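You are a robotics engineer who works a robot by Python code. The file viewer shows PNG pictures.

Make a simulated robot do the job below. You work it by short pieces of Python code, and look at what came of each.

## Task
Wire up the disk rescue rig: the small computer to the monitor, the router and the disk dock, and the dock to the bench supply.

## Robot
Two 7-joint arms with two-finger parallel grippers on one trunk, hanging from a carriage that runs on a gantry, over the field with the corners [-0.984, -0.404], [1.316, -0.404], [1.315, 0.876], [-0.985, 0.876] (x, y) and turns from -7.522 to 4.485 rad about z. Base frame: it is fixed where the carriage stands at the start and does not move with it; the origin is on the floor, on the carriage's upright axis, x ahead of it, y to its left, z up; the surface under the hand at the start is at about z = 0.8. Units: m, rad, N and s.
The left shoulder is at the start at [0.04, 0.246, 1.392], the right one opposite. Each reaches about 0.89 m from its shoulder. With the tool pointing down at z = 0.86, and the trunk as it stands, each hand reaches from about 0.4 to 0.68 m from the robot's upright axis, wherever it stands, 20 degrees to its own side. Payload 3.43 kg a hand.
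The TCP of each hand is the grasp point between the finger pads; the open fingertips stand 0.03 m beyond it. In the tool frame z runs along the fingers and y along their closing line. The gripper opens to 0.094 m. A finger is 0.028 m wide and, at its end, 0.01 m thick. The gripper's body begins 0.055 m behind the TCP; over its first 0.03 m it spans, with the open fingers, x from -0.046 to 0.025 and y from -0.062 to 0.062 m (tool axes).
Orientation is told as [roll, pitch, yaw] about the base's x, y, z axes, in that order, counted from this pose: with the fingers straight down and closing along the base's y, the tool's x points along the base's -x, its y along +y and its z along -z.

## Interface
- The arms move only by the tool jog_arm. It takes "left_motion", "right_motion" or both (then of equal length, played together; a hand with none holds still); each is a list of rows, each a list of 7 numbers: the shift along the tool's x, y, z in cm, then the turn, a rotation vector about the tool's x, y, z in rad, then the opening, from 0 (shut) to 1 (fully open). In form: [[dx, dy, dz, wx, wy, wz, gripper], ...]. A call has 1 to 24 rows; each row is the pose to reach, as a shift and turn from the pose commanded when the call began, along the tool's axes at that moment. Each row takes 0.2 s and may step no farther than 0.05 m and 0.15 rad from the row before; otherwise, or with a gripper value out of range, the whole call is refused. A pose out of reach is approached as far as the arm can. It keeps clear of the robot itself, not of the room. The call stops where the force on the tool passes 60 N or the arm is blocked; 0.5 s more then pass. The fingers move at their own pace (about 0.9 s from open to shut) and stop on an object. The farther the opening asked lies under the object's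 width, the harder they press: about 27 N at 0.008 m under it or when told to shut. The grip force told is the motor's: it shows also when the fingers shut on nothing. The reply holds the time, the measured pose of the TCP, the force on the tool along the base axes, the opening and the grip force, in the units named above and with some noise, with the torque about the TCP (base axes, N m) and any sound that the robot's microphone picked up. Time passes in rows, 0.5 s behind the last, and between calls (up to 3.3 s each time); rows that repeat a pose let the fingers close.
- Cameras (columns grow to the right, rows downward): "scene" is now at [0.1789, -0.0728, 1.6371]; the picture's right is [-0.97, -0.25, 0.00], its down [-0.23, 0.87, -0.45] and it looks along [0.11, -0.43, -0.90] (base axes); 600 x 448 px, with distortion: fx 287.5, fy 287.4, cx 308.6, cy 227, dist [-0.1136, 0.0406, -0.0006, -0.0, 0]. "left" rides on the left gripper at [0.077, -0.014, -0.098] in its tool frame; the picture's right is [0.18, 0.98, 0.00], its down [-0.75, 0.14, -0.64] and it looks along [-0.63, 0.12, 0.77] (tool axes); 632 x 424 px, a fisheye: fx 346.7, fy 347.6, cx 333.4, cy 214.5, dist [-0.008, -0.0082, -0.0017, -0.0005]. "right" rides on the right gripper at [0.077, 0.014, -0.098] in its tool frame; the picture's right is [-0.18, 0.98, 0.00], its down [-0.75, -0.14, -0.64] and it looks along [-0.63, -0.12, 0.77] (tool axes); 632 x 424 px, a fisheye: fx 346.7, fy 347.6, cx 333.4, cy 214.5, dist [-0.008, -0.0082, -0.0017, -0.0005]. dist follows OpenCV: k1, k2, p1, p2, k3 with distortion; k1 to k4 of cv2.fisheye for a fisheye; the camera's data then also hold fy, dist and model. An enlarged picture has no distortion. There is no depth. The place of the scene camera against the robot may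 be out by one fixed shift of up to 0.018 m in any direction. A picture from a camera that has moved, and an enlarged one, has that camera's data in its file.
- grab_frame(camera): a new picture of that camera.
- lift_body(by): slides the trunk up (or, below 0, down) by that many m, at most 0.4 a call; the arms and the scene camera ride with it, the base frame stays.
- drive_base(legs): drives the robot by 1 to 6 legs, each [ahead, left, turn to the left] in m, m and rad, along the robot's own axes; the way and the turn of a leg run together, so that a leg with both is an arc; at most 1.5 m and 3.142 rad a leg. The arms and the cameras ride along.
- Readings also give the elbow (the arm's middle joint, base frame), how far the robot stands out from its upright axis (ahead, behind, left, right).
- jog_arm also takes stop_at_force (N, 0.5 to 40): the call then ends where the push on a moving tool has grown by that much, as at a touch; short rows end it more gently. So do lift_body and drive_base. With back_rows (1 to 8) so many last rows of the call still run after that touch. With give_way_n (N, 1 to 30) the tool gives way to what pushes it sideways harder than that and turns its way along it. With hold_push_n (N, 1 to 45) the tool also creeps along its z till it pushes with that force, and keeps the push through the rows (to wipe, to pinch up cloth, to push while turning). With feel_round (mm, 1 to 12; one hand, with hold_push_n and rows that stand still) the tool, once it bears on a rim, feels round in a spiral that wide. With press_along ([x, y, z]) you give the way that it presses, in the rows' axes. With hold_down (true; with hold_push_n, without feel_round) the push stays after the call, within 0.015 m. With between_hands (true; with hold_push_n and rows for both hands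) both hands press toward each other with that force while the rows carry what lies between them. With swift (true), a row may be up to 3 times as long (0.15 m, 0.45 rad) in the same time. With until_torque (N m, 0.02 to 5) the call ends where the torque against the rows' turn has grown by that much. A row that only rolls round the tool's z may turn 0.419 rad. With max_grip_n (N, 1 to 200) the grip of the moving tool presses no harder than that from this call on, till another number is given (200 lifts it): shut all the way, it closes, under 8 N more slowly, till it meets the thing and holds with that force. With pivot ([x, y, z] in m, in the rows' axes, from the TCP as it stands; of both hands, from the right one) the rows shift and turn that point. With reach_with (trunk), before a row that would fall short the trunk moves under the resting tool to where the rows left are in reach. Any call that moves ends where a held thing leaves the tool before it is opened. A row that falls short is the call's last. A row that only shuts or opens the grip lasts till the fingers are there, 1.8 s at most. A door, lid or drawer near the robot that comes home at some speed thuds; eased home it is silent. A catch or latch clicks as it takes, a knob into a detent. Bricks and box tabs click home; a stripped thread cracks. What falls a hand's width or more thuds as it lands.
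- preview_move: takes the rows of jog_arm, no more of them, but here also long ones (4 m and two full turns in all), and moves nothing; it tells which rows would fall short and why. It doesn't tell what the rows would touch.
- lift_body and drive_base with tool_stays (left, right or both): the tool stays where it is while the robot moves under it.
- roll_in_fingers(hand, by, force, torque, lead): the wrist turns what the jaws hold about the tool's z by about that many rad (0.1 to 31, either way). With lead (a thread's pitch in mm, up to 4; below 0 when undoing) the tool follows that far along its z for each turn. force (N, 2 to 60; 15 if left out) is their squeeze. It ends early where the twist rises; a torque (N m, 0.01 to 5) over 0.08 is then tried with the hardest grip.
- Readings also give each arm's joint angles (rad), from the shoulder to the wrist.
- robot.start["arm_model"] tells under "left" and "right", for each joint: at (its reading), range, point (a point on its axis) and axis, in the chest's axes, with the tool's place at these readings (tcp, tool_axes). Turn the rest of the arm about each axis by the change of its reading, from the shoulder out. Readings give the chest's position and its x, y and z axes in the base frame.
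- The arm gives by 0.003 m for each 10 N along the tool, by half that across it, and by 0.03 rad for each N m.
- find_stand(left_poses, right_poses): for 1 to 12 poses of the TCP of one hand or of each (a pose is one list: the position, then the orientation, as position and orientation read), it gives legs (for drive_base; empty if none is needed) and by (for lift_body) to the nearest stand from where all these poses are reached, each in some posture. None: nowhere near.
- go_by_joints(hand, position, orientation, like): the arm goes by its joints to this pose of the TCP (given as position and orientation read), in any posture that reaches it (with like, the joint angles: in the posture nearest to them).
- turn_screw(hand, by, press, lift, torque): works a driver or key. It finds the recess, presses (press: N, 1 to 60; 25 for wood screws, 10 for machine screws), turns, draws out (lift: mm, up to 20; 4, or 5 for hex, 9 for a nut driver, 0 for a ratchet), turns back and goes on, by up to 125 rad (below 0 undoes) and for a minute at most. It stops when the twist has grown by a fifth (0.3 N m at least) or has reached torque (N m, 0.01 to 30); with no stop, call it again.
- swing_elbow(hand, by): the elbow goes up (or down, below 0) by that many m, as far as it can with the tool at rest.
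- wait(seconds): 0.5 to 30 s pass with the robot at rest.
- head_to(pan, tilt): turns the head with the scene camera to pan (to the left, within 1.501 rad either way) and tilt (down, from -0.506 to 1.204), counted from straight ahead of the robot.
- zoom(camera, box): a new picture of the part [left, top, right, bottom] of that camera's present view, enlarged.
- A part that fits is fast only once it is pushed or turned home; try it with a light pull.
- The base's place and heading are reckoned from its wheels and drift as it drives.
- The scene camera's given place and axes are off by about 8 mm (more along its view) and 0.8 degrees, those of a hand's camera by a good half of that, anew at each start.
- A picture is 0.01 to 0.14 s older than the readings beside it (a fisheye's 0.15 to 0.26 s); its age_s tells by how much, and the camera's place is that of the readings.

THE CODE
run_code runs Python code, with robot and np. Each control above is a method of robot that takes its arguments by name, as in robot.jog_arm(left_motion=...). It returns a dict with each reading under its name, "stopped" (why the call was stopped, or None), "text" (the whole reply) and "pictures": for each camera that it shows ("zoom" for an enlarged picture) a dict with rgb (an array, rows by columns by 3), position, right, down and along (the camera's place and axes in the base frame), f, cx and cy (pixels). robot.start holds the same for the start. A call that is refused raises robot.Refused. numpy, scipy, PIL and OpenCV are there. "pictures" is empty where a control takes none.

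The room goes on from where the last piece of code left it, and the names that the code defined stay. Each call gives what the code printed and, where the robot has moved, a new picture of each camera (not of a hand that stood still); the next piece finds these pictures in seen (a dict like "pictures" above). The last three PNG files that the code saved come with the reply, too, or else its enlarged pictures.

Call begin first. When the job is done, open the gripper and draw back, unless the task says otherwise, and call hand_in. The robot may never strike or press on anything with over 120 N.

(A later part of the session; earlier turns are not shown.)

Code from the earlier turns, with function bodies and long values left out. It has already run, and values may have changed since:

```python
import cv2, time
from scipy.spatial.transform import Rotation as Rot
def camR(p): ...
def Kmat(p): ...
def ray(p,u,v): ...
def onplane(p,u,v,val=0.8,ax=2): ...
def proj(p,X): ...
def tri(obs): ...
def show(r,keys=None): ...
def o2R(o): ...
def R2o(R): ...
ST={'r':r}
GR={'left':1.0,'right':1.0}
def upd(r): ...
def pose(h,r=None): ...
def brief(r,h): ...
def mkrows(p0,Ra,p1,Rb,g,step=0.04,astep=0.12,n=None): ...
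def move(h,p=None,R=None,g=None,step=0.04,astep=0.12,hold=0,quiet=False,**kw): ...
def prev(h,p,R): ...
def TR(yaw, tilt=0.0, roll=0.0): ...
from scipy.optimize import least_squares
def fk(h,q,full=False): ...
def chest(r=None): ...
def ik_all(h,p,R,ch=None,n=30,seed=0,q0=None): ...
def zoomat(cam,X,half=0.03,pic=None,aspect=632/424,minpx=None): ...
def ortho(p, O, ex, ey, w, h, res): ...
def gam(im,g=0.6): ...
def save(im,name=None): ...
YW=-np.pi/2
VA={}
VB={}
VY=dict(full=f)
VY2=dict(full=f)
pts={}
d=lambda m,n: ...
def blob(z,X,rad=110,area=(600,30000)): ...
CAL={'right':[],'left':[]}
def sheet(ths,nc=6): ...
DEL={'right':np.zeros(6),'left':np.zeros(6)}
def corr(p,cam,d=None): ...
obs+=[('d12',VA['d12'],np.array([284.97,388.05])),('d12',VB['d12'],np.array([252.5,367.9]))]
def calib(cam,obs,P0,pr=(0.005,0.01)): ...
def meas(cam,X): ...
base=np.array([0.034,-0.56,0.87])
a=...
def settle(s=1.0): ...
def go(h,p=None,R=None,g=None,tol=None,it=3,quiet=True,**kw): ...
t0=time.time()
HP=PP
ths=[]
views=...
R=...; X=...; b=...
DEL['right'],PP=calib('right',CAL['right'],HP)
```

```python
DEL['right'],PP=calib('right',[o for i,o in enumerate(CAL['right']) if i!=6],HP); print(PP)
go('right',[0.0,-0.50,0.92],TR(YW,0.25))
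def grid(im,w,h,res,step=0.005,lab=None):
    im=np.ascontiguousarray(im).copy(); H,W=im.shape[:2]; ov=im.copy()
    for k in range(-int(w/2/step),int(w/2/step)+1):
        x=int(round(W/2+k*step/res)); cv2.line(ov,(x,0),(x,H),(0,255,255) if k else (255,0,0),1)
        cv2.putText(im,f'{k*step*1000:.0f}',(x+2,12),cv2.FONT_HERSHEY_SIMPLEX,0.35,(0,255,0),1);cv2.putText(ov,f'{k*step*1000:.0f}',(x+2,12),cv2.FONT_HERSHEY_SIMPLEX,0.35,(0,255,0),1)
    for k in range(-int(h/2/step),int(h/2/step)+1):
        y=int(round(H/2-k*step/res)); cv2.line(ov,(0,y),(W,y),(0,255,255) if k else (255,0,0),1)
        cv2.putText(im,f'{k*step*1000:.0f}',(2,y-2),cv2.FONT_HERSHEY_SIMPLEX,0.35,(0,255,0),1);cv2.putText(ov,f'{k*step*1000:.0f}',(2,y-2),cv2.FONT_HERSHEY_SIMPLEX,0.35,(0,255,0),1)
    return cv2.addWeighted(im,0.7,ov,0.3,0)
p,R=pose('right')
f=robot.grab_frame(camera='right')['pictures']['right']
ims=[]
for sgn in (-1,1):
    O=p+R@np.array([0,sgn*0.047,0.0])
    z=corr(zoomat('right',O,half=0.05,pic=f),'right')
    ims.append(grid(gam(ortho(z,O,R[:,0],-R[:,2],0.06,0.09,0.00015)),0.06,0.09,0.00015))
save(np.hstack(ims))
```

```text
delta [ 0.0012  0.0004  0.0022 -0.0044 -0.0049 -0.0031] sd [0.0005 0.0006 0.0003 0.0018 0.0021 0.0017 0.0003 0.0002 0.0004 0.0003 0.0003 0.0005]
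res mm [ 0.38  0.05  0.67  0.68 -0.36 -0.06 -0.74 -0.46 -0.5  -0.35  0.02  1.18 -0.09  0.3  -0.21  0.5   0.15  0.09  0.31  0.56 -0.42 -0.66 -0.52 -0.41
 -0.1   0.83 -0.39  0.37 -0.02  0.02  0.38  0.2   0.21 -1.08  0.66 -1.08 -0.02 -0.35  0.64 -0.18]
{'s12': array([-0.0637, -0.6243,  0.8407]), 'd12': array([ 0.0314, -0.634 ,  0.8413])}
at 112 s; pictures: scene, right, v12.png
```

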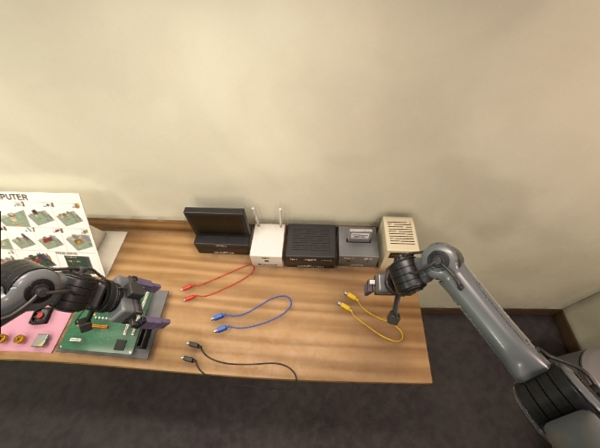

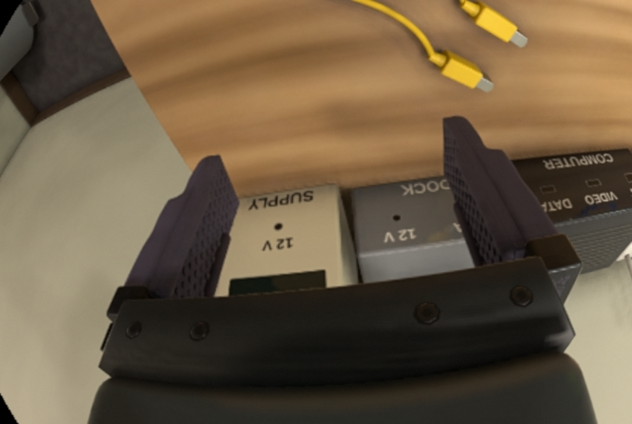

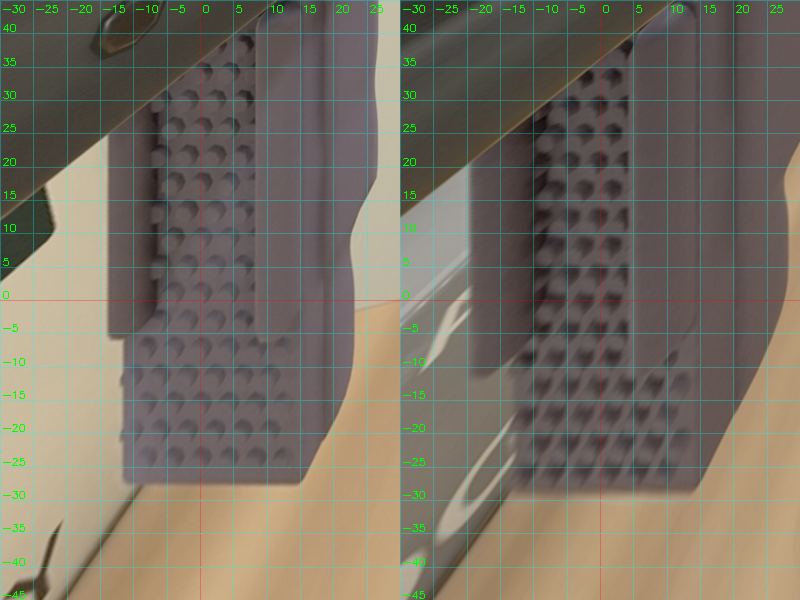

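```python
go('right',[0.12,-0.42,0.87],TR(-0.55,0.0),g=0.32,hold=3)
go('right',[0.12,-0.42,0.842],TR(-0.55,0.0),quiet=False)
r=move('right',[0.12,-0.42,0.82],TR(-0.55,0.0),step=0.001,stop_at_force=3)
r=settle(); brief(r,'right')
go('right',[0.12,-0.42,0.87],TR(-0.55,0.0))
go('right',[0.105,-0.488,0.862],TR(-0.55,0.0),g=0.5,quiet=False)
def topview(cam,O,yaw,w=0.07,h=0.09,res=0.00015,g=0.8):
    f=robot.grab_frame(camera=cam)['pictures'][cam]
    z=corr(zoomat(cam,O,half=max(w,h)*0.55,pic=f),cam)
    ey=np.array([np.cos(yaw),np.sin(yaw),0]);ex=np.array([np.sin(yaw),-np.cos(yaw),0])
    save(grid(gam(ortho(z,O,ex,ey,w,h,res),g),w,h,res)); return z,ex,ey
z,ex,ey=topview('right',np.array([0.105,-0.488,0.8155]),-0.55)
```

```text
t=117.4 right p=[0.119, -0.417, 0.8442] o=[0.004, -0.007, -0.549] F=[0.4, 0.9, 0.0] T=[0.01, -0.01, -0.02] w=0.0298 gf=0.1 stopped=None
t=121.1 right p=[0.1199, -0.4203, 0.8302] o=[-0.001, 0.003, -0.549] F=[0.0, 0.0, 1.7] T=[0.05, 0.0, -0.02] w=0.0299 gf=0.1 stopped=stopped in row 16 (right hand): the force on the tool changed by as much as was asked; the commanded pose now lies on the row's line, as far along as the tool got
    right joints allow a turn about the tool's z of: [4.189, -4.887] | stopped in row 16 (right hand): the force on the tool changed by as much as was asked; the commanded pose now lies on the row's line, as far along as the tool got
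t=122.1 right p=[0.1199, -0.4204, 0.8303] o=[-0.002, 0.003, -0.549] F=[-0.6, 0.7, 0.0] T=[0.04, -0.01, 0.02] w=0.0298 gf=0.0 stopped=None
t=125.6 right p=[0.1066, -0.4891, 0.8589] o=[0.003, -0.005, -0.55] F=[0.2, -0.4, -0.4] T=[-0.01, -0.01, 0.02] w=0.0468 gf=0.0 stopped=None
at 126 s; pictures: scene, right, v13.png
```

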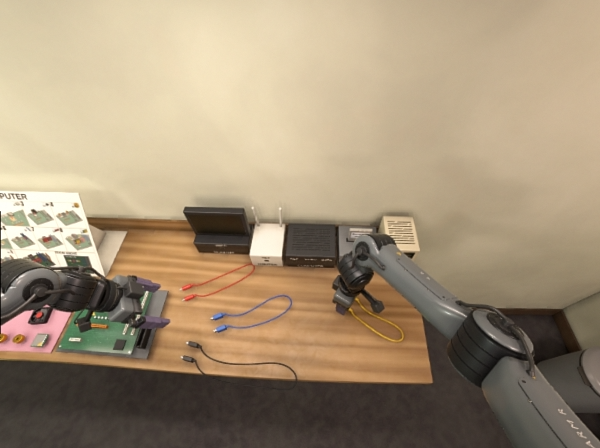

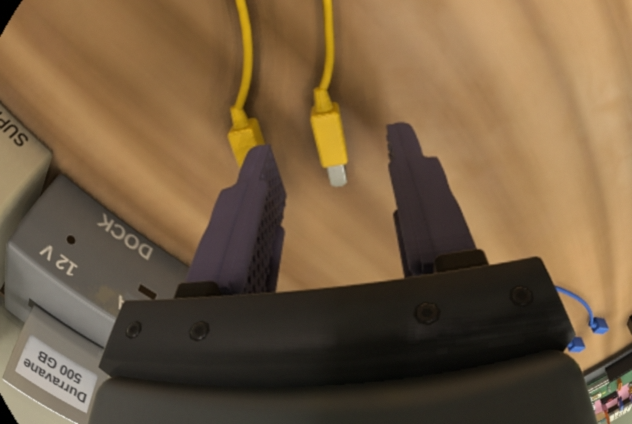

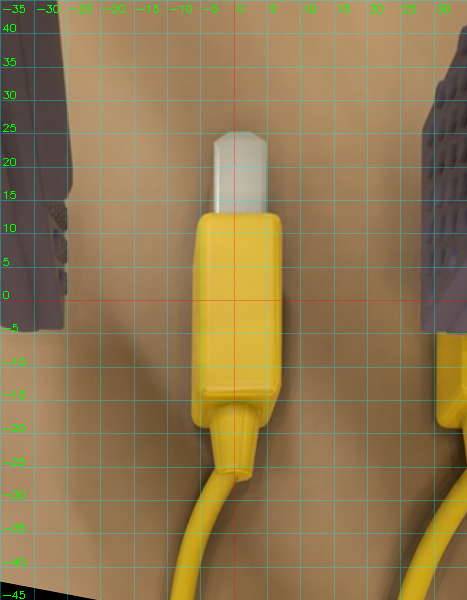

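```python
def grip(h,g,**kw):
    GR[h]=g
    r=upd(robot.jog_arm(**{h+'_motion':[[0,0,0,0,0,0,g]]*2},**kw)); r=settle(0.6); brief(r,h); return r
O=np.array([0.105,-0.488,0.8155])+0.001*ex
go('right',[O[0],O[1],0.850],TR(-0.55,0),g=0.3,hold=2,tol=0.001)
go('right',[O[0],O[1],0.840],TR(-0.55,0),tol=0.001,step=0.005,quiet=False)
grip('right',0.0,max_grip_n=12)
go('right',[O[0],O[1],0.865],TR(-0.55,0),step=0.01,quiet=False)
p,R=pose('right'); z=zoomat('right',p+R@np.array([0,0,0.032]))
```

```text
t=139.3 right p=[0.1031, -0.4897, 0.8417] o=[-0.001, 0.004, -0.552] F=[0.1, 0.3, 0.3] T=[0.01, 0.03, 0.02] w=0.0275 gf=0.1 stopped=None
t=142.0 right p=[0.1027, -0.4898, 0.8416] o=[0.003, -0.004, -0.551] F=[0.3, 0.1, -0.5] T=[-0.01, -0.03, 0.0] w=0.0126 gf=10.0 stopped=None
t=144.2 right p=[0.1054, -0.4882, 0.8646] o=[0.003, 0.004, -0.549] F=[0.1, 0.5, 0.3] T=[0.01, 0.01, 0.02] w=0.0126 gf=9.7 stopped=None
at 144 s; pictures: scene, right, 288_zoom.png
```

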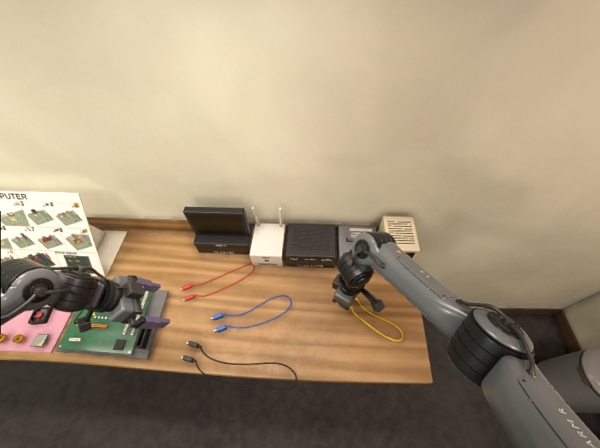

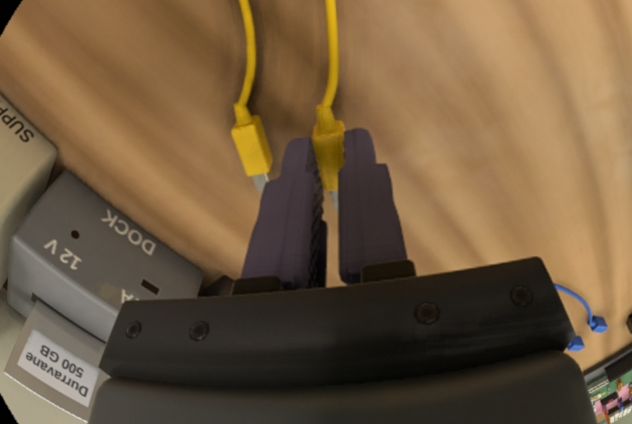

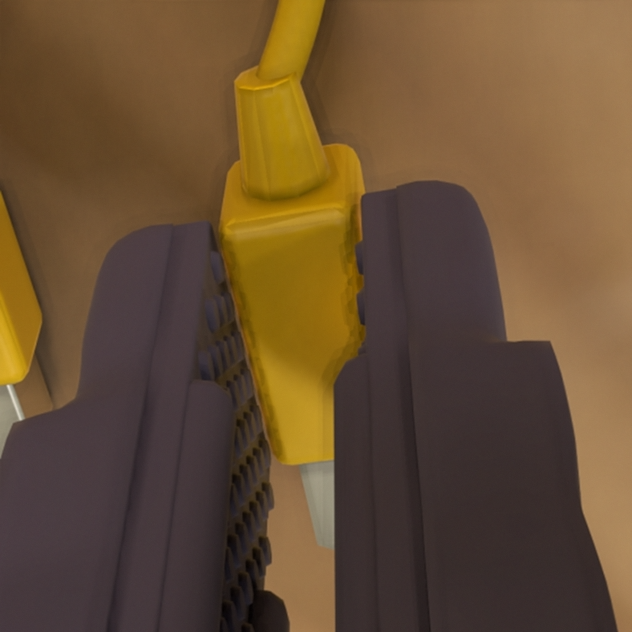

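```python
Rr=TR(-0.55,0,-0.95)
prev('right',[0.14,-0.46,0.86],Rr); prev('right',[0.14,-0.46,0.825],Rr)
go('right',[0.14,-0.46,0.86],Rr,quiet=False)
go('right',[0.14,-0.46,0.845],Rr,quiet=False)
r=move('right',[0.14,-0.46,0.822],Rr,step=0.001,stop_at_force=2)
r=settle(); brief(r,'right'); print(r['right_joint angles'],r['right_elbow'])
p,R=pose('right'); z=zoomat('right',p+R@np.array([0,0,0.032]))
```

```text
every row is in reach
every row is in reach
t=147.4 right p=[0.1401, -0.4601, 0.8596] o=[-0.949, -0.002, -0.548] F=[0.2, -0.1, -0.9] T=[0.0, 0.0, 0.0] w=0.0125 gf=10.9 stopped=None
t=149.0 right p=[0.1413, -0.4603, 0.8459] o=[-0.954, 0.002, -0.55] F=[0.2, -0.6, -0.1] T=[0.0, -0.03, -0.02] w=0.0125 gf=10.5 stopped=None
t=152.7 right p=[0.1378, -0.4606, 0.8296] o=[-0.954, 0.002, -0.55] F=[-0.9, -0.1, 0.5] T=[-0.03, 0.02, 0.01] w=0.0125 gf=10.7 stopped=stopped in row 16 (right hand): the force on the tool changed by as much as was asked; the commanded pose now lies on the row's line, as far along as the tool got
    right joints allow a turn about the tool's z of: [3.84, -5.061] | stopped in row 16 (right hand): the force on the tool changed by as much as was asked; the commanded pose now lies on the row's line, as far along as the tool got
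t=153.7 right p=[0.1378, -0.4606, 0.8296] o=[-0.954, 0.002, -0.55] F=[-0.2, 1.2, 0.4] T=[-0.01, -0.02, 0.02] w=0.0125 gf=10.7 stopped=None
[0.894, 0.028, -1.854, 0.991, -0.777, -1.36, 1.381] [-0.017, -0.2501, 1.1749]
at 154 s; pictures: scene, right, 299_zoom.png
```

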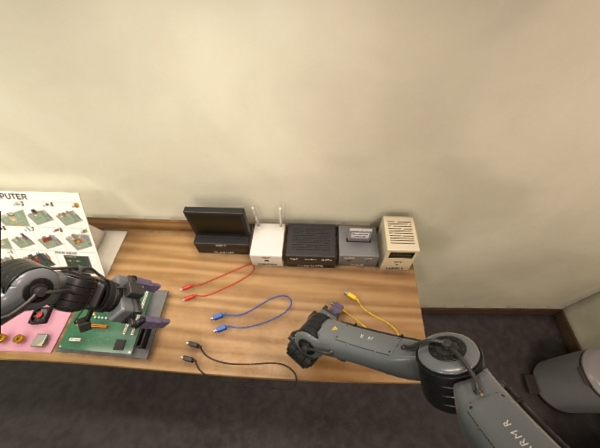

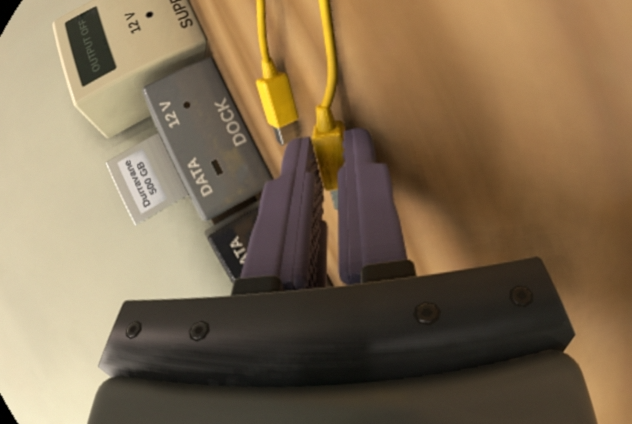

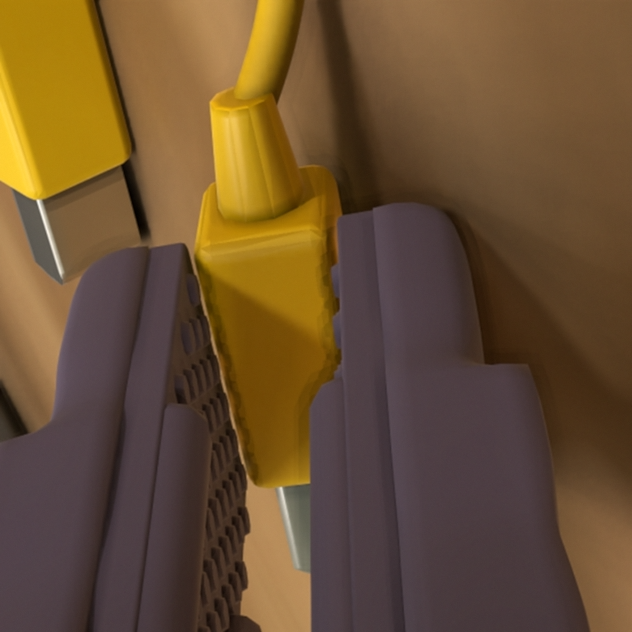

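```python
def laydown(h,yaw,side,w0,extra=0.011,out=0.02):
    # side=+1: hand leans to the plug's left
    g=(w0+extra)/0.094; GR[h]=g
    p,R=pose(h); left=np.array([-np.sin(yaw),np.cos(yaw),0])*side
    s=np.array([0,-side*extra/2,0]); rows=[list(s*100*k)+[0,0,0,g] for k in (0.5,1,1,1)]
    for k in range(1,6):
        d=s+R.T@(left*out*k/5+np.array([0,0,0.0004*k])); rows.append(list(d*100)+[0,0,0,g])
    r=upd(robot.jog_arm(**{h+'_motion':[[float(x) for x in q] for q in rows]})); r=settle(); brief(r,h)
p,R=pose('right'); PL=p+R@np.array([0,0,0.032])
laydown('right',-0.55,1,0.0126)
z=zoomat('right',PL)
```

```text
t=156.7 right p=[0.1482, -0.4463, 0.8393] o=[-0.954, 0.002, -0.55] F=[-1.2, 0.3, 0.1] T=[0.01, 0.01, 0.0] w=0.0233 gf=0.0 stopped=None
at 157 s; pictures: scene, right, 304_zoom.png
```

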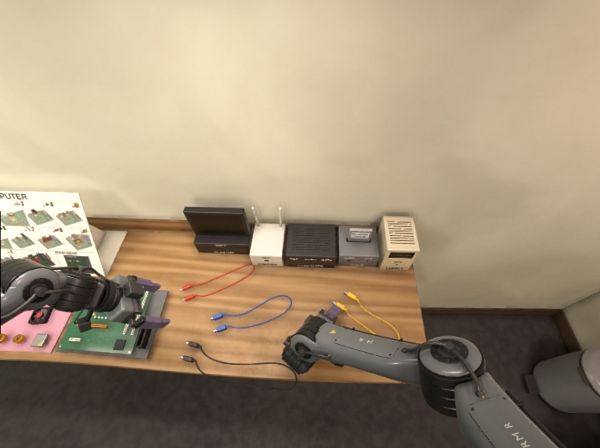

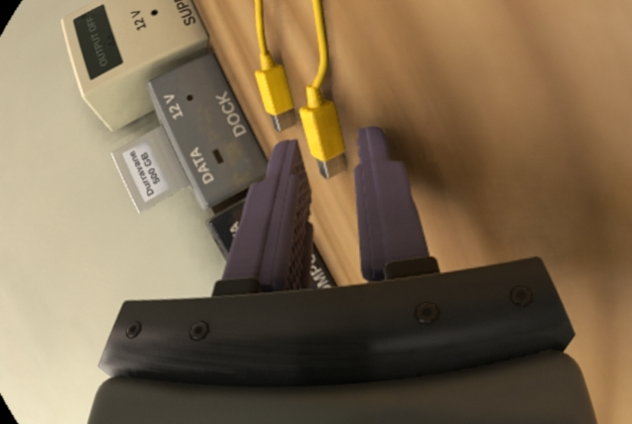

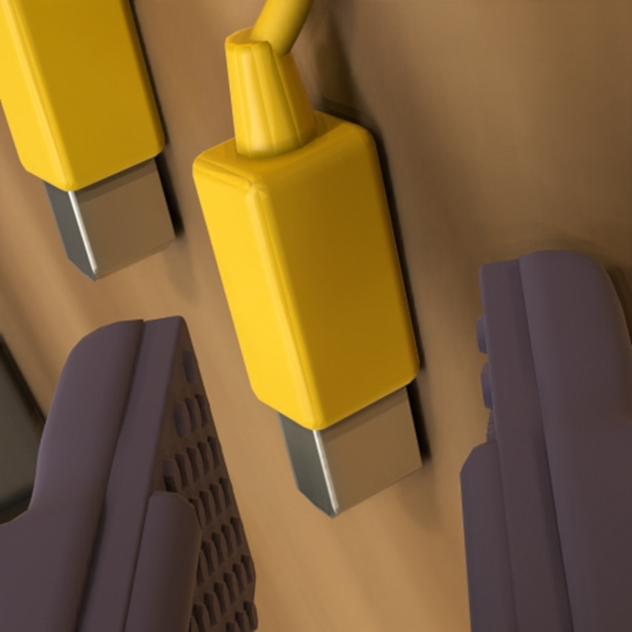

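```python
go('right',[0.15,-0.44,0.90],Rr)
go('right',[-0.05,-0.42,0.93],TR(-0.55,0.1),g=0.4,quiet=False)
go('left',[0.55,-0.42,1.0],TR(YW,0.3),g=0.4,quiet=False)
S2=robot.grab_frame(camera='scene')['pictures']['scene']
def tableview(x0=-0.15,x1=0.70,y0=-0.70,y1=-0.22,res=0.0008,zz=0.803,pic=None):
    s=robot.grab_frame(camera='scene')['pictures']['scene']
    uv=proj(s,[[x,y,zz] for x in(x0,x1) for y in (y0,y1)]); H,W=s['rgb'].shape[:2]
    box=[max(0,uv[:,0].min()-2),max(0,uv[:,1].min()-2),min(W,uv[:,0].max()+2),min(H,uv[:,1].max()+2)]
    z=robot.zoom(camera='scene',box=[float(b) for b in box])['pictures']['zoom']
    O=np.array([(x0+x1)/2,(y0+y1)/2,zz]); im=ortho(z,O,[-1,0,0],[0,-1,0],x1-x0,y1-y0,res).copy(); H,W=im.shape[:2]; ov=im.copy()
    for x in np.arange(np.ceil(x0/0.05)*0.05,x1,0.05):
        u=int(W/2-(x-O[0])/res); cv2.line(ov,(u,0),(u,H),(0,255,255),1); cv2.putText(im,f'{x:.2f}',(u+2,H-6),0,0.4,(0,255,0),1);cv2.putText(ov,f'{x:.2f}',(u+2,H-6),0,0.4,(0,255,0),1)
    for y in np.arange(np.ceil(y0/0.05)*0.05,y1,0.05):
        v=int(H/2+(y-O[1])/res); cv2.line(ov,(0,v),(W,v),(0,255,255),1); cv2.putText(im,f'{y:.2f}',(2,v-2),0,0.4,(0,255,0),1);cv2.putText(ov,f'{y:.2f}',(2,v-2),0,0.4,(0,255,0),1)
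    save(cv2.addWeighted(im,0.75,ov,0.25,0)); return z
tableview()
```

```text
t=161.6 right p=[-0.0469, -0.4231, 0.9284] o=[0.002, -0.106, -0.556] F=[0.4, 0.2, 0.4] T=[0.0, 0.0, 0.01] w=0.0369 gf=0.0 stopped=None
t=164.7 left p=[0.5496, -0.4203, 1.0005] o=[0.002, -0.301, -1.572] F=[-0.5, 0.0, -0.2] T=[-0.01, 0.0, 0.0] w=0.0378 gf=0.0 stopped=None
at 165 s; pictures: scene, right, left, v14.png
```

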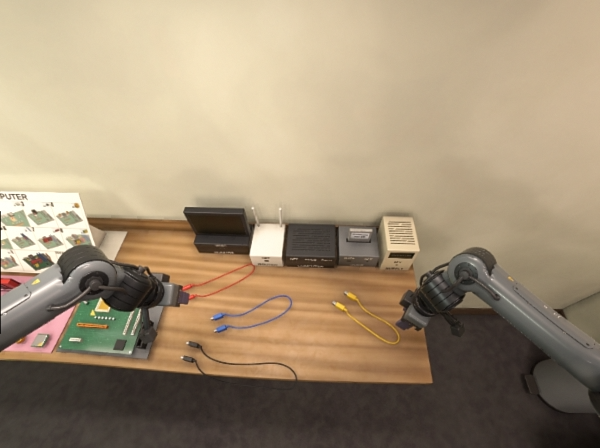

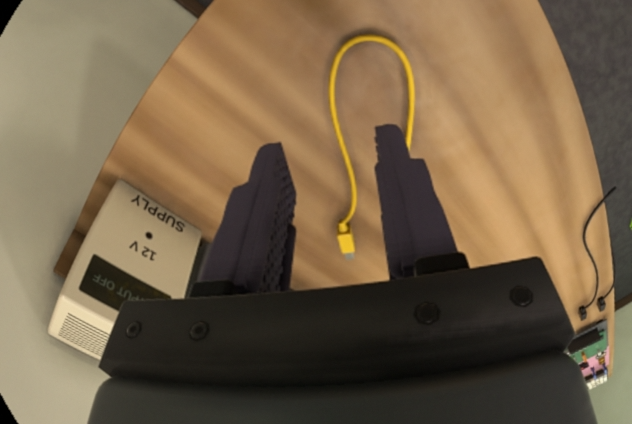

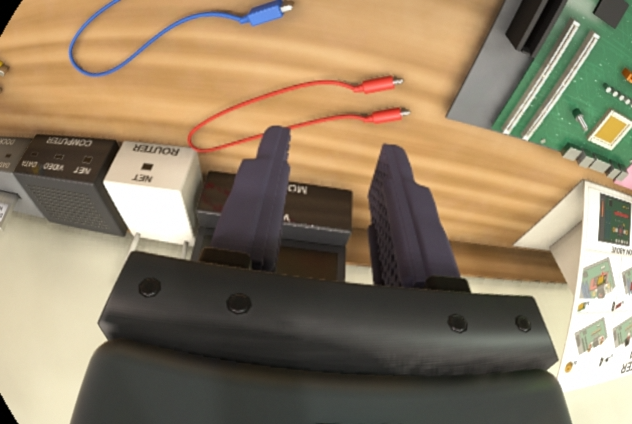

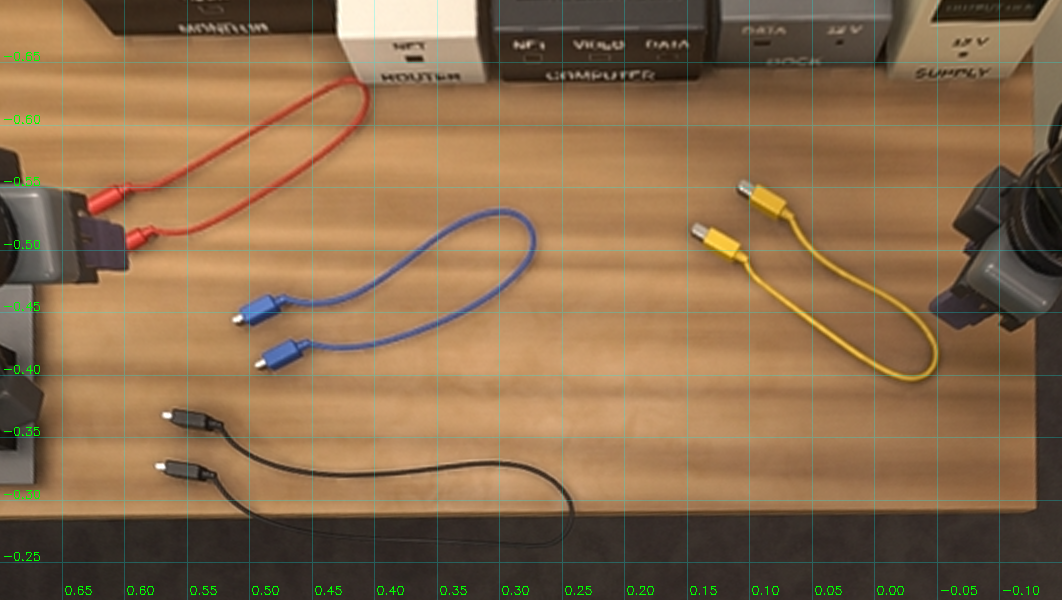

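```python
X=np.array([0.356,-0.626,0.841]); CAL['left']=[]; ths=[]
go('left',[0.40,-0.52,0.93],TR(YW,0.4),g=1.0)
views=[([0.356,-0.55,0.90],TR(YW,0.5)),([0.35,-0.57,0.87],TR(YW,0.2)),([0.36,-0.55,0.93],TR(YW,0.05)),([0.33,-0.56,0.87],TR(YW+0.5,0.4)),
 ([0.356,-0.57,0.86],TR(YW,0.55)),([0.39,-0.565,0.87],TR(YW-0.6,0.35)),([0.41,-0.57,0.87],TR(YW-1.0,0.4)),([0.35,-0.56,0.89],TR(YW,0.3,0.45)),([0.38,-0.56,0.89],TR(YW,0.3,-0.45)),([0.36,-0.49,0.92],TR(YW,0.25)),
 ([0.356,-0.58,0.90],TR(YW,0.4)),([0.42,-0.57,0.88],TR(YW-0.8,0.1))]
for p,R in views:
    r=go('left',p,R)
    f=robot.grab_frame(camera='left')['pictures']['left']
    z=zoomat('left',X,pic=f); b=blob(z,X,rad=100)
    im=z['rgb'].copy()
    if b: CAL['left'].append(('rout',z,b[1])); cv2.drawMarker(im,tuple(int(round(x)) for x in b[1]),(255,0,0),cv2.MARKER_CROSS,40,3)
    ths.append(cv2.resize(im,(170,170),interpolation=cv2.INTER_AREA))
save(sheet(ths,6)); print(len(CAL['left']))
DEL['left'],PL_=calib('left',CAL['left'],{'rout':X}); print(PL_)
```

```text
12
delta [ 0.0026  0.0015  0.0028  0.0074 -0.0024  0.0064] sd [0.0007 0.0008 0.0011 0.0034 0.0032 0.005  0.0004 0.0002 0.0005]
res mm [ 0.05  0.02 -0.64 -0.09 -0.56 -0.28  1.1   0.58 -0.53 -0.55 -0.25  1.16  1.04 -0.41  0.46 -0.36  0.43  0.5  -0.2  -0.04 -0.51 -0.06 -0.36 -0.45]
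{'rout': array([ 0.3598, -0.6237,  0.8379])}
at 197 s; pictures: scene, left, v15.png
```

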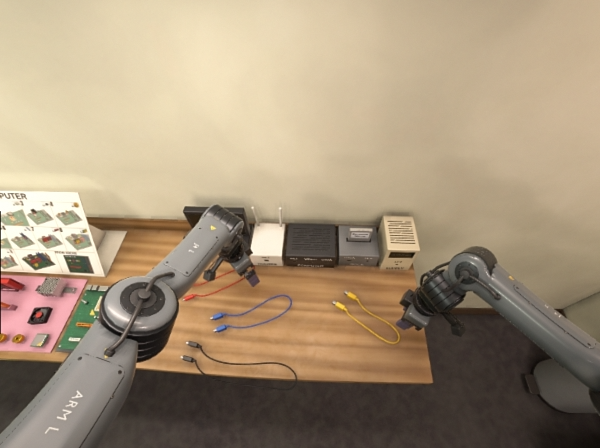

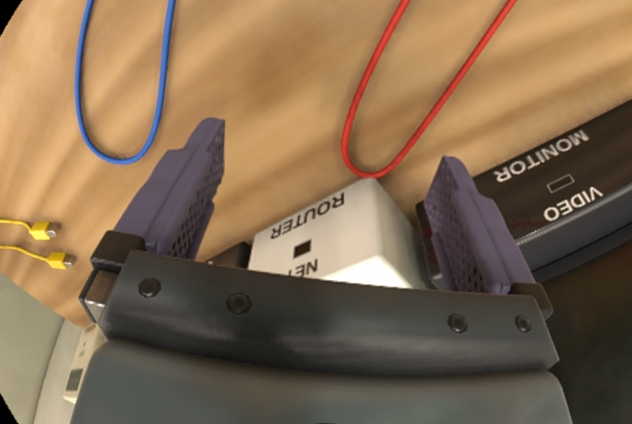

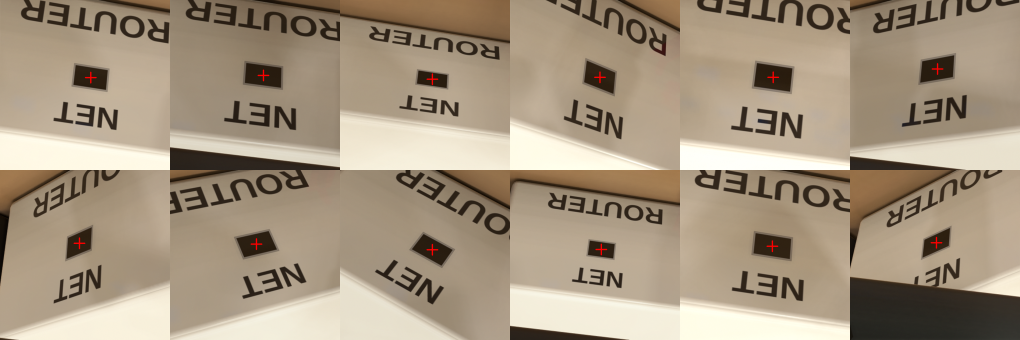

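```python
go('left',[0.36,-0.52,0.90],TR(-1.15,0.1),g=0.35)
go('left',[0.277,-0.508,0.875],TR(-1.15,0.0),quiet=False)
Ob=np.array([0.277,-0.508,0.802]); z,exb,eyb=topview('left',Ob,-1.15,w=0.08,h=0.08,res=0.0002)
go('right',[-0.045,-0.405,0.875],TR(-2.17,0.0),g=0.35,quiet=False)
Oy=np.array([-0.045,-0.405,0.802]); z,exy,eyy=topview('right',Oy,-2.17,w=0.08,h=0.08,res=0.0002)
```

```text
t=202.4 left p=[0.2771, -0.509, 0.8719] o=[-0.004, 0.004, -1.15] F=[-0.8, 0.7, 0.3] T=[-0.03, -0.01, 0.01] w=0.0327 gf=0.1 stopped=None
t=206.7 right p=[-0.0434, -0.4043, 0.8761] o=[-0.002, -0.002, -2.167] F=[0.0, 0.0, 1.2] T=[0.0, 0.03, 0.0] w=0.0334 gf=0.0 stopped=None
at 207 s; pictures: scene, right, left, v16.png, v17.png
```

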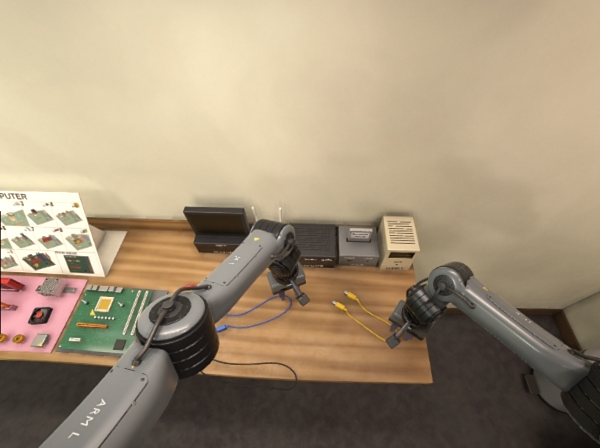

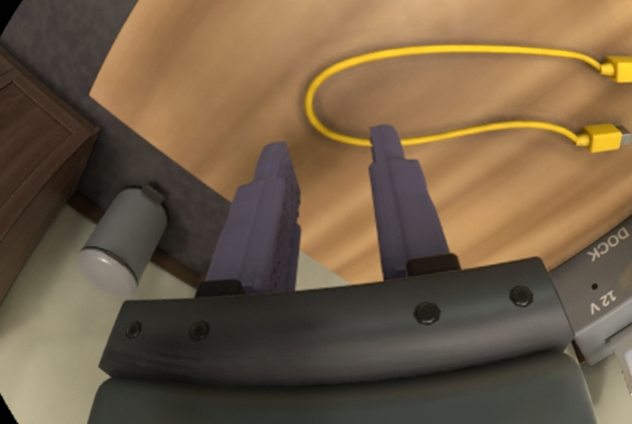

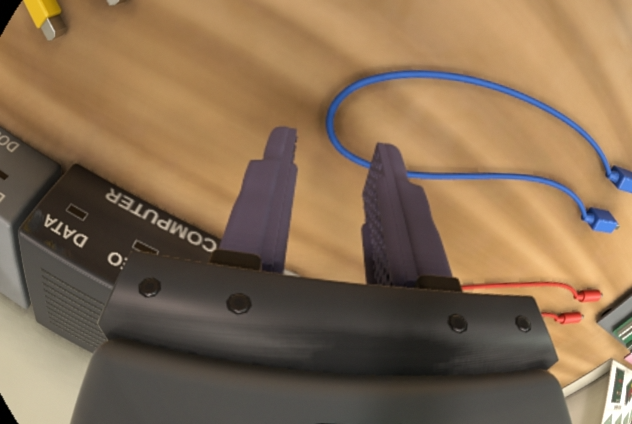

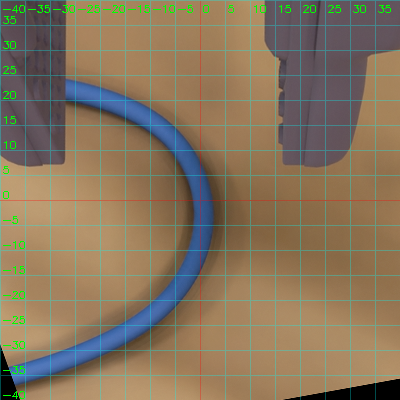

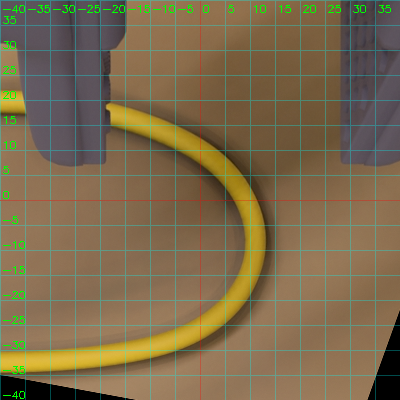

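```python
def touchdown(h,zmin,F=2.0,up=0.0006,R=None):
    p,Rc=pose(h); R=Rc if R is None else R
    r=move(h,[p[0],p[1],zmin],R,step=0.0012,stop_at_force=F,quiet=True) if False else None
    n=min(24,max(1,int(np.ceil((p[2]-zmin)/0.001))))
    d=Rc.T@np.array([0,0,zmin-p[2]])*100
    r=upd(robot.jog_arm(**{h+'_motion':[[float(x) for x in list(d*(i+1)/n)+[0,0,0,GR[h]]] for i in range(n)]},stop_at_force=F))
    hit=bool(r['stopped']); zt=r[h+'_position'][2]
    if hit and up:
        d=Rc.T@np.array([0,0,up])*100
        upd(robot.jog_arm(**{h+'_motion':[[float(x) for x in list(d)+[0,0,0,GR[h]]]]}))
    r=settle(0.6); print('touch',hit,zt,end=' '); brief(r,h); return hit
G=Ob-0.001*exb-0.0035*eyb
go('left',[G[0],G[1],0.845],TR(-1.15,0),g=0.25,hold=1)
touchdown('left',0.826)
grip('left',0.0,max_grip_n=12)
go('left',[G[0]+0.02,G[1]+0.01,0.90],TR(-1.15,0),step=0.015,quiet=False)
```

```text
touch True 0.83 t=214.7 left p=[0.2734, -0.5047, 0.8313] o=[0.005, 0.001, -1.151] F=[0.3, -0.3, 0.5] T=[-0.02, 0.03, -0.01] w=0.0236 gf=0.2 stopped=None
t=217.4 left p=[0.2735, -0.5046, 0.8313] o=[0.005, 0.001, -1.151] F=[-0.6, 0.3, -0.3] T=[0.0, 0.01, 0.03] w=0.0038 gf=10.9 stopped=None
t=219.9 left p=[0.2984, -0.4934, 0.9009] o=[0.003, -0.003, -1.151] F=[-0.1, -0.4, 0.0] T=[0.04, -0.01, -0.01] w=0.0038 gf=11.2 stopped=None
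at 220 s; pictures: scene, left
```

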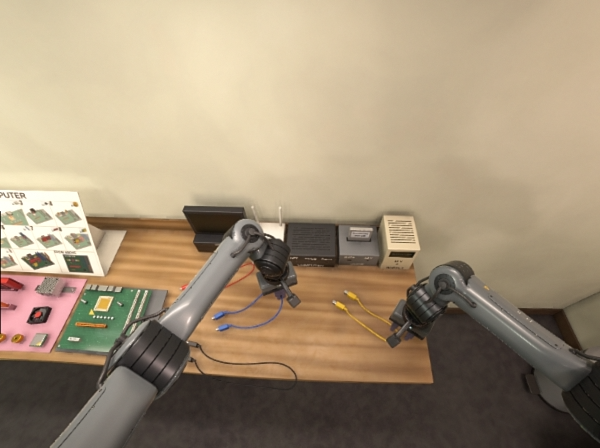

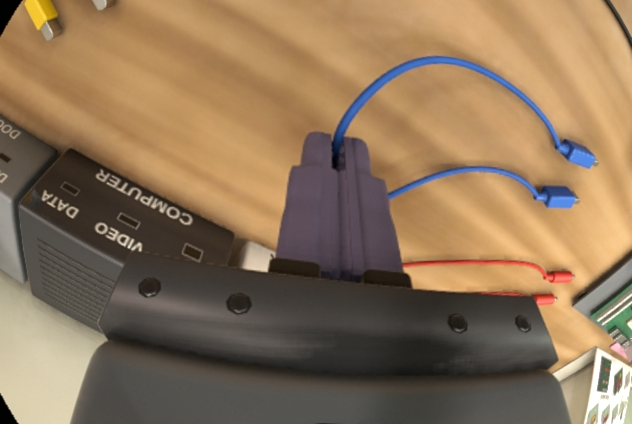

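```python
go('left',[0.36,-0.47,0.99],TR(-1.15,0),step=0.015)
go('left',[0.45,-0.45,1.08],TR(-1.15,0.15),step=0.015,quiet=False)
G=Oy+0.0095*exy-0.007*eyy
go('right',[G[0],G[1],0.845],TR(-2.17,0),g=0.24,hold=1)
touchdown('right',0.826,up=0.0003)
grip('right',0.0,max_grip_n=12)
go('right',[G[0]+0.02,G[1]-0.012,0.90],TR(-2.17,0),step=0.015,quiet=False)
```

```text
t=226.5 left p=[0.4478, -0.4482, 1.0824] o=[0.002, -0.139, -1.146] F=[0.2, -0.2, -0.2] T=[0.0, -0.01, 0.01] w=0.0038 gf=11.0 stopped=None
touch True 0.8308 t=234.1 right p=[-0.05, -0.3935, 0.8315] o=[-0.002, -0.001, -2.167] F=[0.0, -1.3, 0.9] T=[0.0, 0.01, 0.0] w=0.0224 gf=0.1 stopped=None
t=236.9 right p=[-0.0498, -0.3935, 0.8315] o=[-0.002, -0.001, -2.167] F=[0.3, 0.0, 0.7] T=[-0.03, 0.0, 0.02] w=0.0034 gf=11.5 stopped=None
t=239.6 right p=[-0.0312, -0.4061, 0.901] o=[0.001, -0.001, -2.174] F=[1.3, 0.1, 0.5] T=[0.02, -0.03, -0.01] w=0.0034 gf=11.2 stopped=None
at 240 s; pictures: scene, right, left
```

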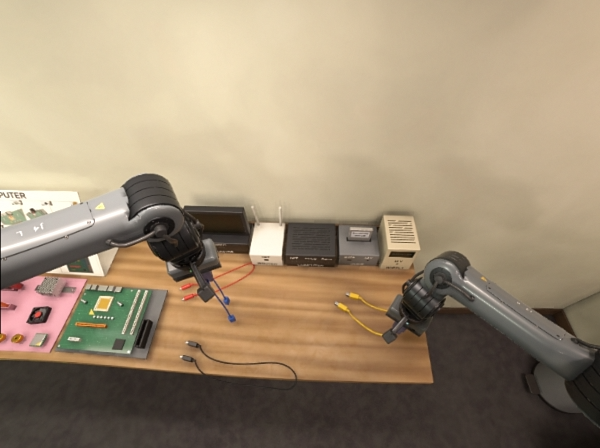

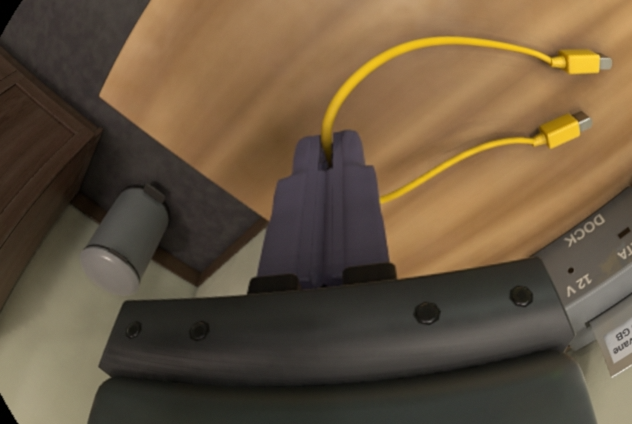

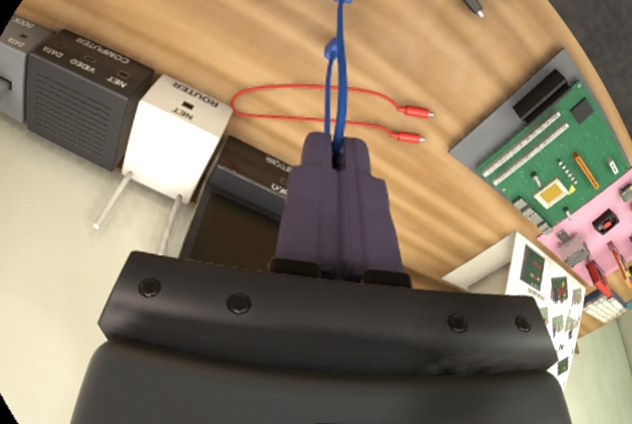

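```python
go('left',[0.47,-0.45,1.13],TR(-1.15,0.3),step=0.015)
go('left',[0.62,-0.43,1.14],TR(-1.3,0.4),step=0.015,quiet=False)
go('right',[0.02,-0.44,0.98],TR(-2.17,0.05),step=0.015)
go('right',[0.07,-0.46,1.10],TR(-2.0,0.2),step=0.015,quiet=False)
print(ST['r']['right_joint angles'],ST['r']['left_joint angles'])
for p,R in [([0.39,-0.55,1.06],TR(-2.6,0.1)),([0.31,-0.37,0.835],TR(-2.6,0.0)),([0.39,-0.55,1.06],TR(0.47,0.1)),([0.31,-0.37,0.835],TR(0.47,0.0))]: prev('right',p,R)
z=robot.zoom(camera='scene',box=[130,190,430,390])
```

```text
t=245.9 left p=[0.6185, -0.4307, 1.1396] o=[0.005, -0.403, -1.306] F=[0.4, -0.3, 0.0] T=[0.03, 0.0, -0.02] w=0.0038 gf=10.8 stopped=None
t=250.3 right p=[0.0067, -0.4353, 0.9586] o=[0.008, -0.042, -2.151] F=[-0.6, -0.3, 0.3] T=[0.0, -0.01, 0.0] w=0.0034 gf=11.5 stopped=None
[1.028, 0.628, -1.293, 1.524, -1.47, -0.466, 3.005] [1.824, 1.208, -1.915, 1.923, -1.197, -0.274, 2.464]
right hand would fall short: row 1, 2, 3, 4, 5, 6, 7, 8 (row 1: joint 5, 7 at its end (1 is at the shoulder); short by 0.048 m and 0.07 rad; no clear posture reaches the last pose from here; it does with the tool turned by [-0.454, -0.262, 0.052] rad about the base axes; with reach_with the robot looks for a place from which the rows are in reach)
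right hand would fall short: row 1, 2, 3, 4, 5, 6, 7, 8 (row 1: joint 5, 7 at its end (1 is at the shoulder); short by 0.037 m and 0.052 rad; another posture of the arm reaches the last pose; with reach_with the robot looks for a place from which the rows are in reach)
right hand would fall short: row 7, 8 (row 7: joint 2, 3 at its end (1 is at the shoulder); short by 0.024 m and 0.14 rad; no clear posture reaches the last pose from here; it does with the tool turned by [-0.471, -0.227, -0.052] rad about the base axes; with reach_with the robot looks for a place from which the rows are in reach)
every row is in reach
at 250 s; pictures: scene, right, left, 414_zoom.png
```

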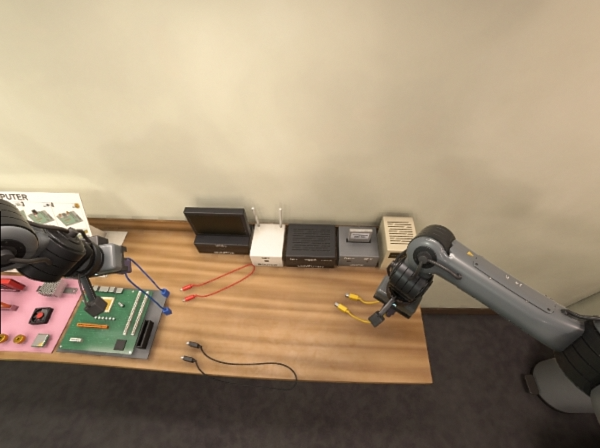

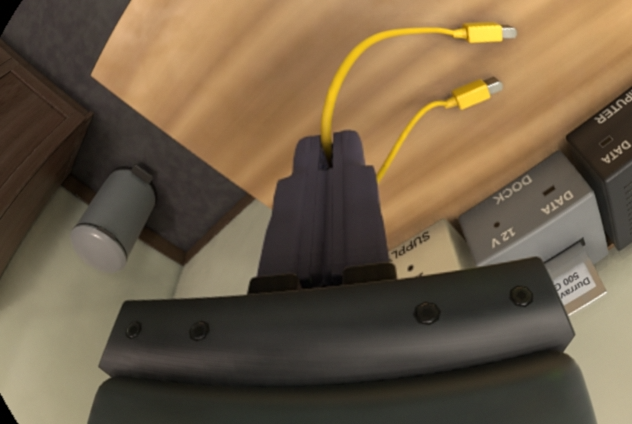

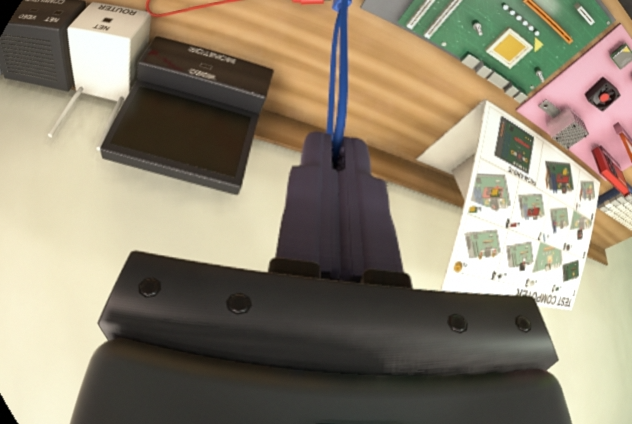

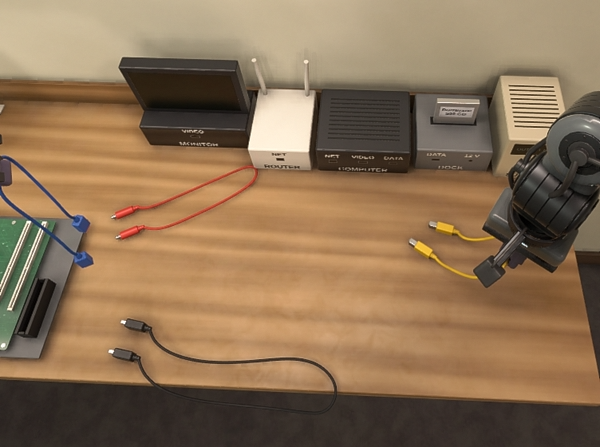

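```python
def reach_ok(h,p,R,n=8):
    p0,Ra=pose(h); rows=mkrows(p0,Ra,np.array(p,float),R,GR[h],n=n)
    t=robot.preview_move(**{h+'_motion':[[float(x) for x in q] for q in rows]})['text']
    return t.startswith('every row'),t
_go=go
def go(h,p=None,R=None,g=None,check=True,**kw):
    p0,Ra=pose(h); p=p0 if p is None else np.array(p,float); R=Ra if R is None else R
    if check and (np.linalg.norm(p-p0)>0.02 or Rot.from_matrix(R@Ra.T).magnitude()>0.1):
        ok,t=reach_ok(h,p,R)
        if not ok: raise RuntimeError(t)
    r=_go(h,p,R,g,**kw)
    e=np.linalg.norm(pose(h)[0]-p)
    if e>0.008: brief(r,h); raise RuntimeError(f'off by {e:.3f}')
    return r
go('right',[0.05,-0.46,0.98],TR(-1.7,0.25),step=0.015,quiet=False)
r=upd(robot.lift_body(by=0.13)); r=settle(); brief(r,'right'); brief(r,'left'); print(r['chest position'])
for p,R in [([0.2,-0.5,1.1],TR(-0.7,0.2,-0.3)),([0.39,-0.54,1.08],TR(0.3,0.2,-0.5))]: prev('right',p,R)
```

```text
t=252.6 right p=[0.0503, -0.4597, 0.9818] o=[0.003, -0.249, -1.709] F=[-0.6, 0.1, -1.4] T=[-0.02, 0.0, -0.01] w=0.0034 gf=11.7 stopped=None
t=256.3 right p=[0.0505, -0.4597, 1.1117] o=[0.003, -0.249, -1.709] F=[-0.4, -0.2, 0.1] T=[0.04, -0.03, 0.01] w=0.0034 gf=11.0 stopped=None
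t=256.3 left p=[0.6185, -0.431, 1.2689] o=[0.004, -0.402, -1.308] F=[-0.4, 0.2, 0.7] T=[0.05, 0.03, -0.05] w=0.0038 gf=11.2 stopped=None
[0.1916, 0.0603, 1.5261]
every row is in reach
every row is in reach
at 257 s; pictures: scene, right, left
```

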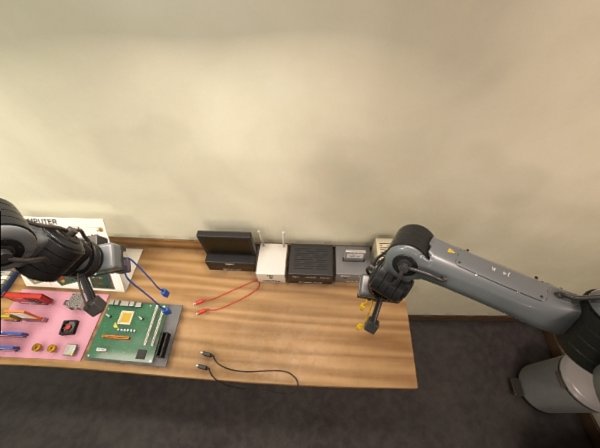

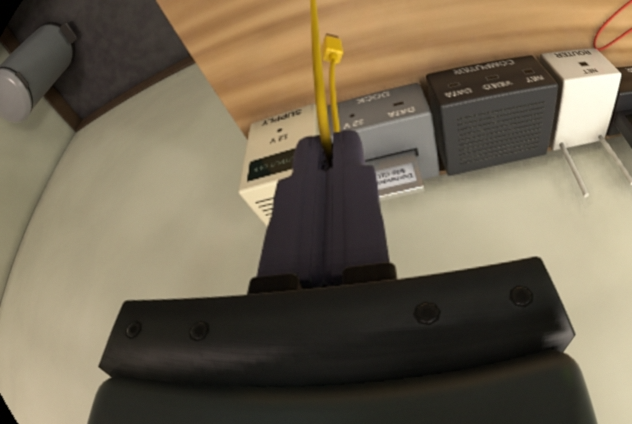

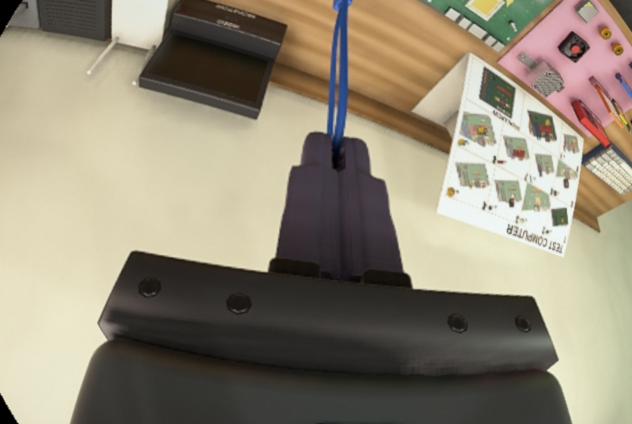

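```python
go('right',[0.2,-0.49,1.11],TR(-0.7,0.2,-0.3),step=0.015,astep=0.06)
go('right',[0.375,-0.52,1.09],TR(0.3,0.2,-0.5),step=0.015,astep=0.06,quiet=False)
settle(2)
z=robot.zoom(camera='scene',box=[170,220,370,380])
```

```text
t=267.6 right p=[0.374, -0.5195, 1.0908] o=[-0.508, -0.175, 0.398] F=[-0.5, 0.7, -0.5] T=[0.0, 0.01, 0.03] w=0.0034 gf=10.8 stopped=None
at 270 s; pictures: scene, right, 431_zoom.png
```

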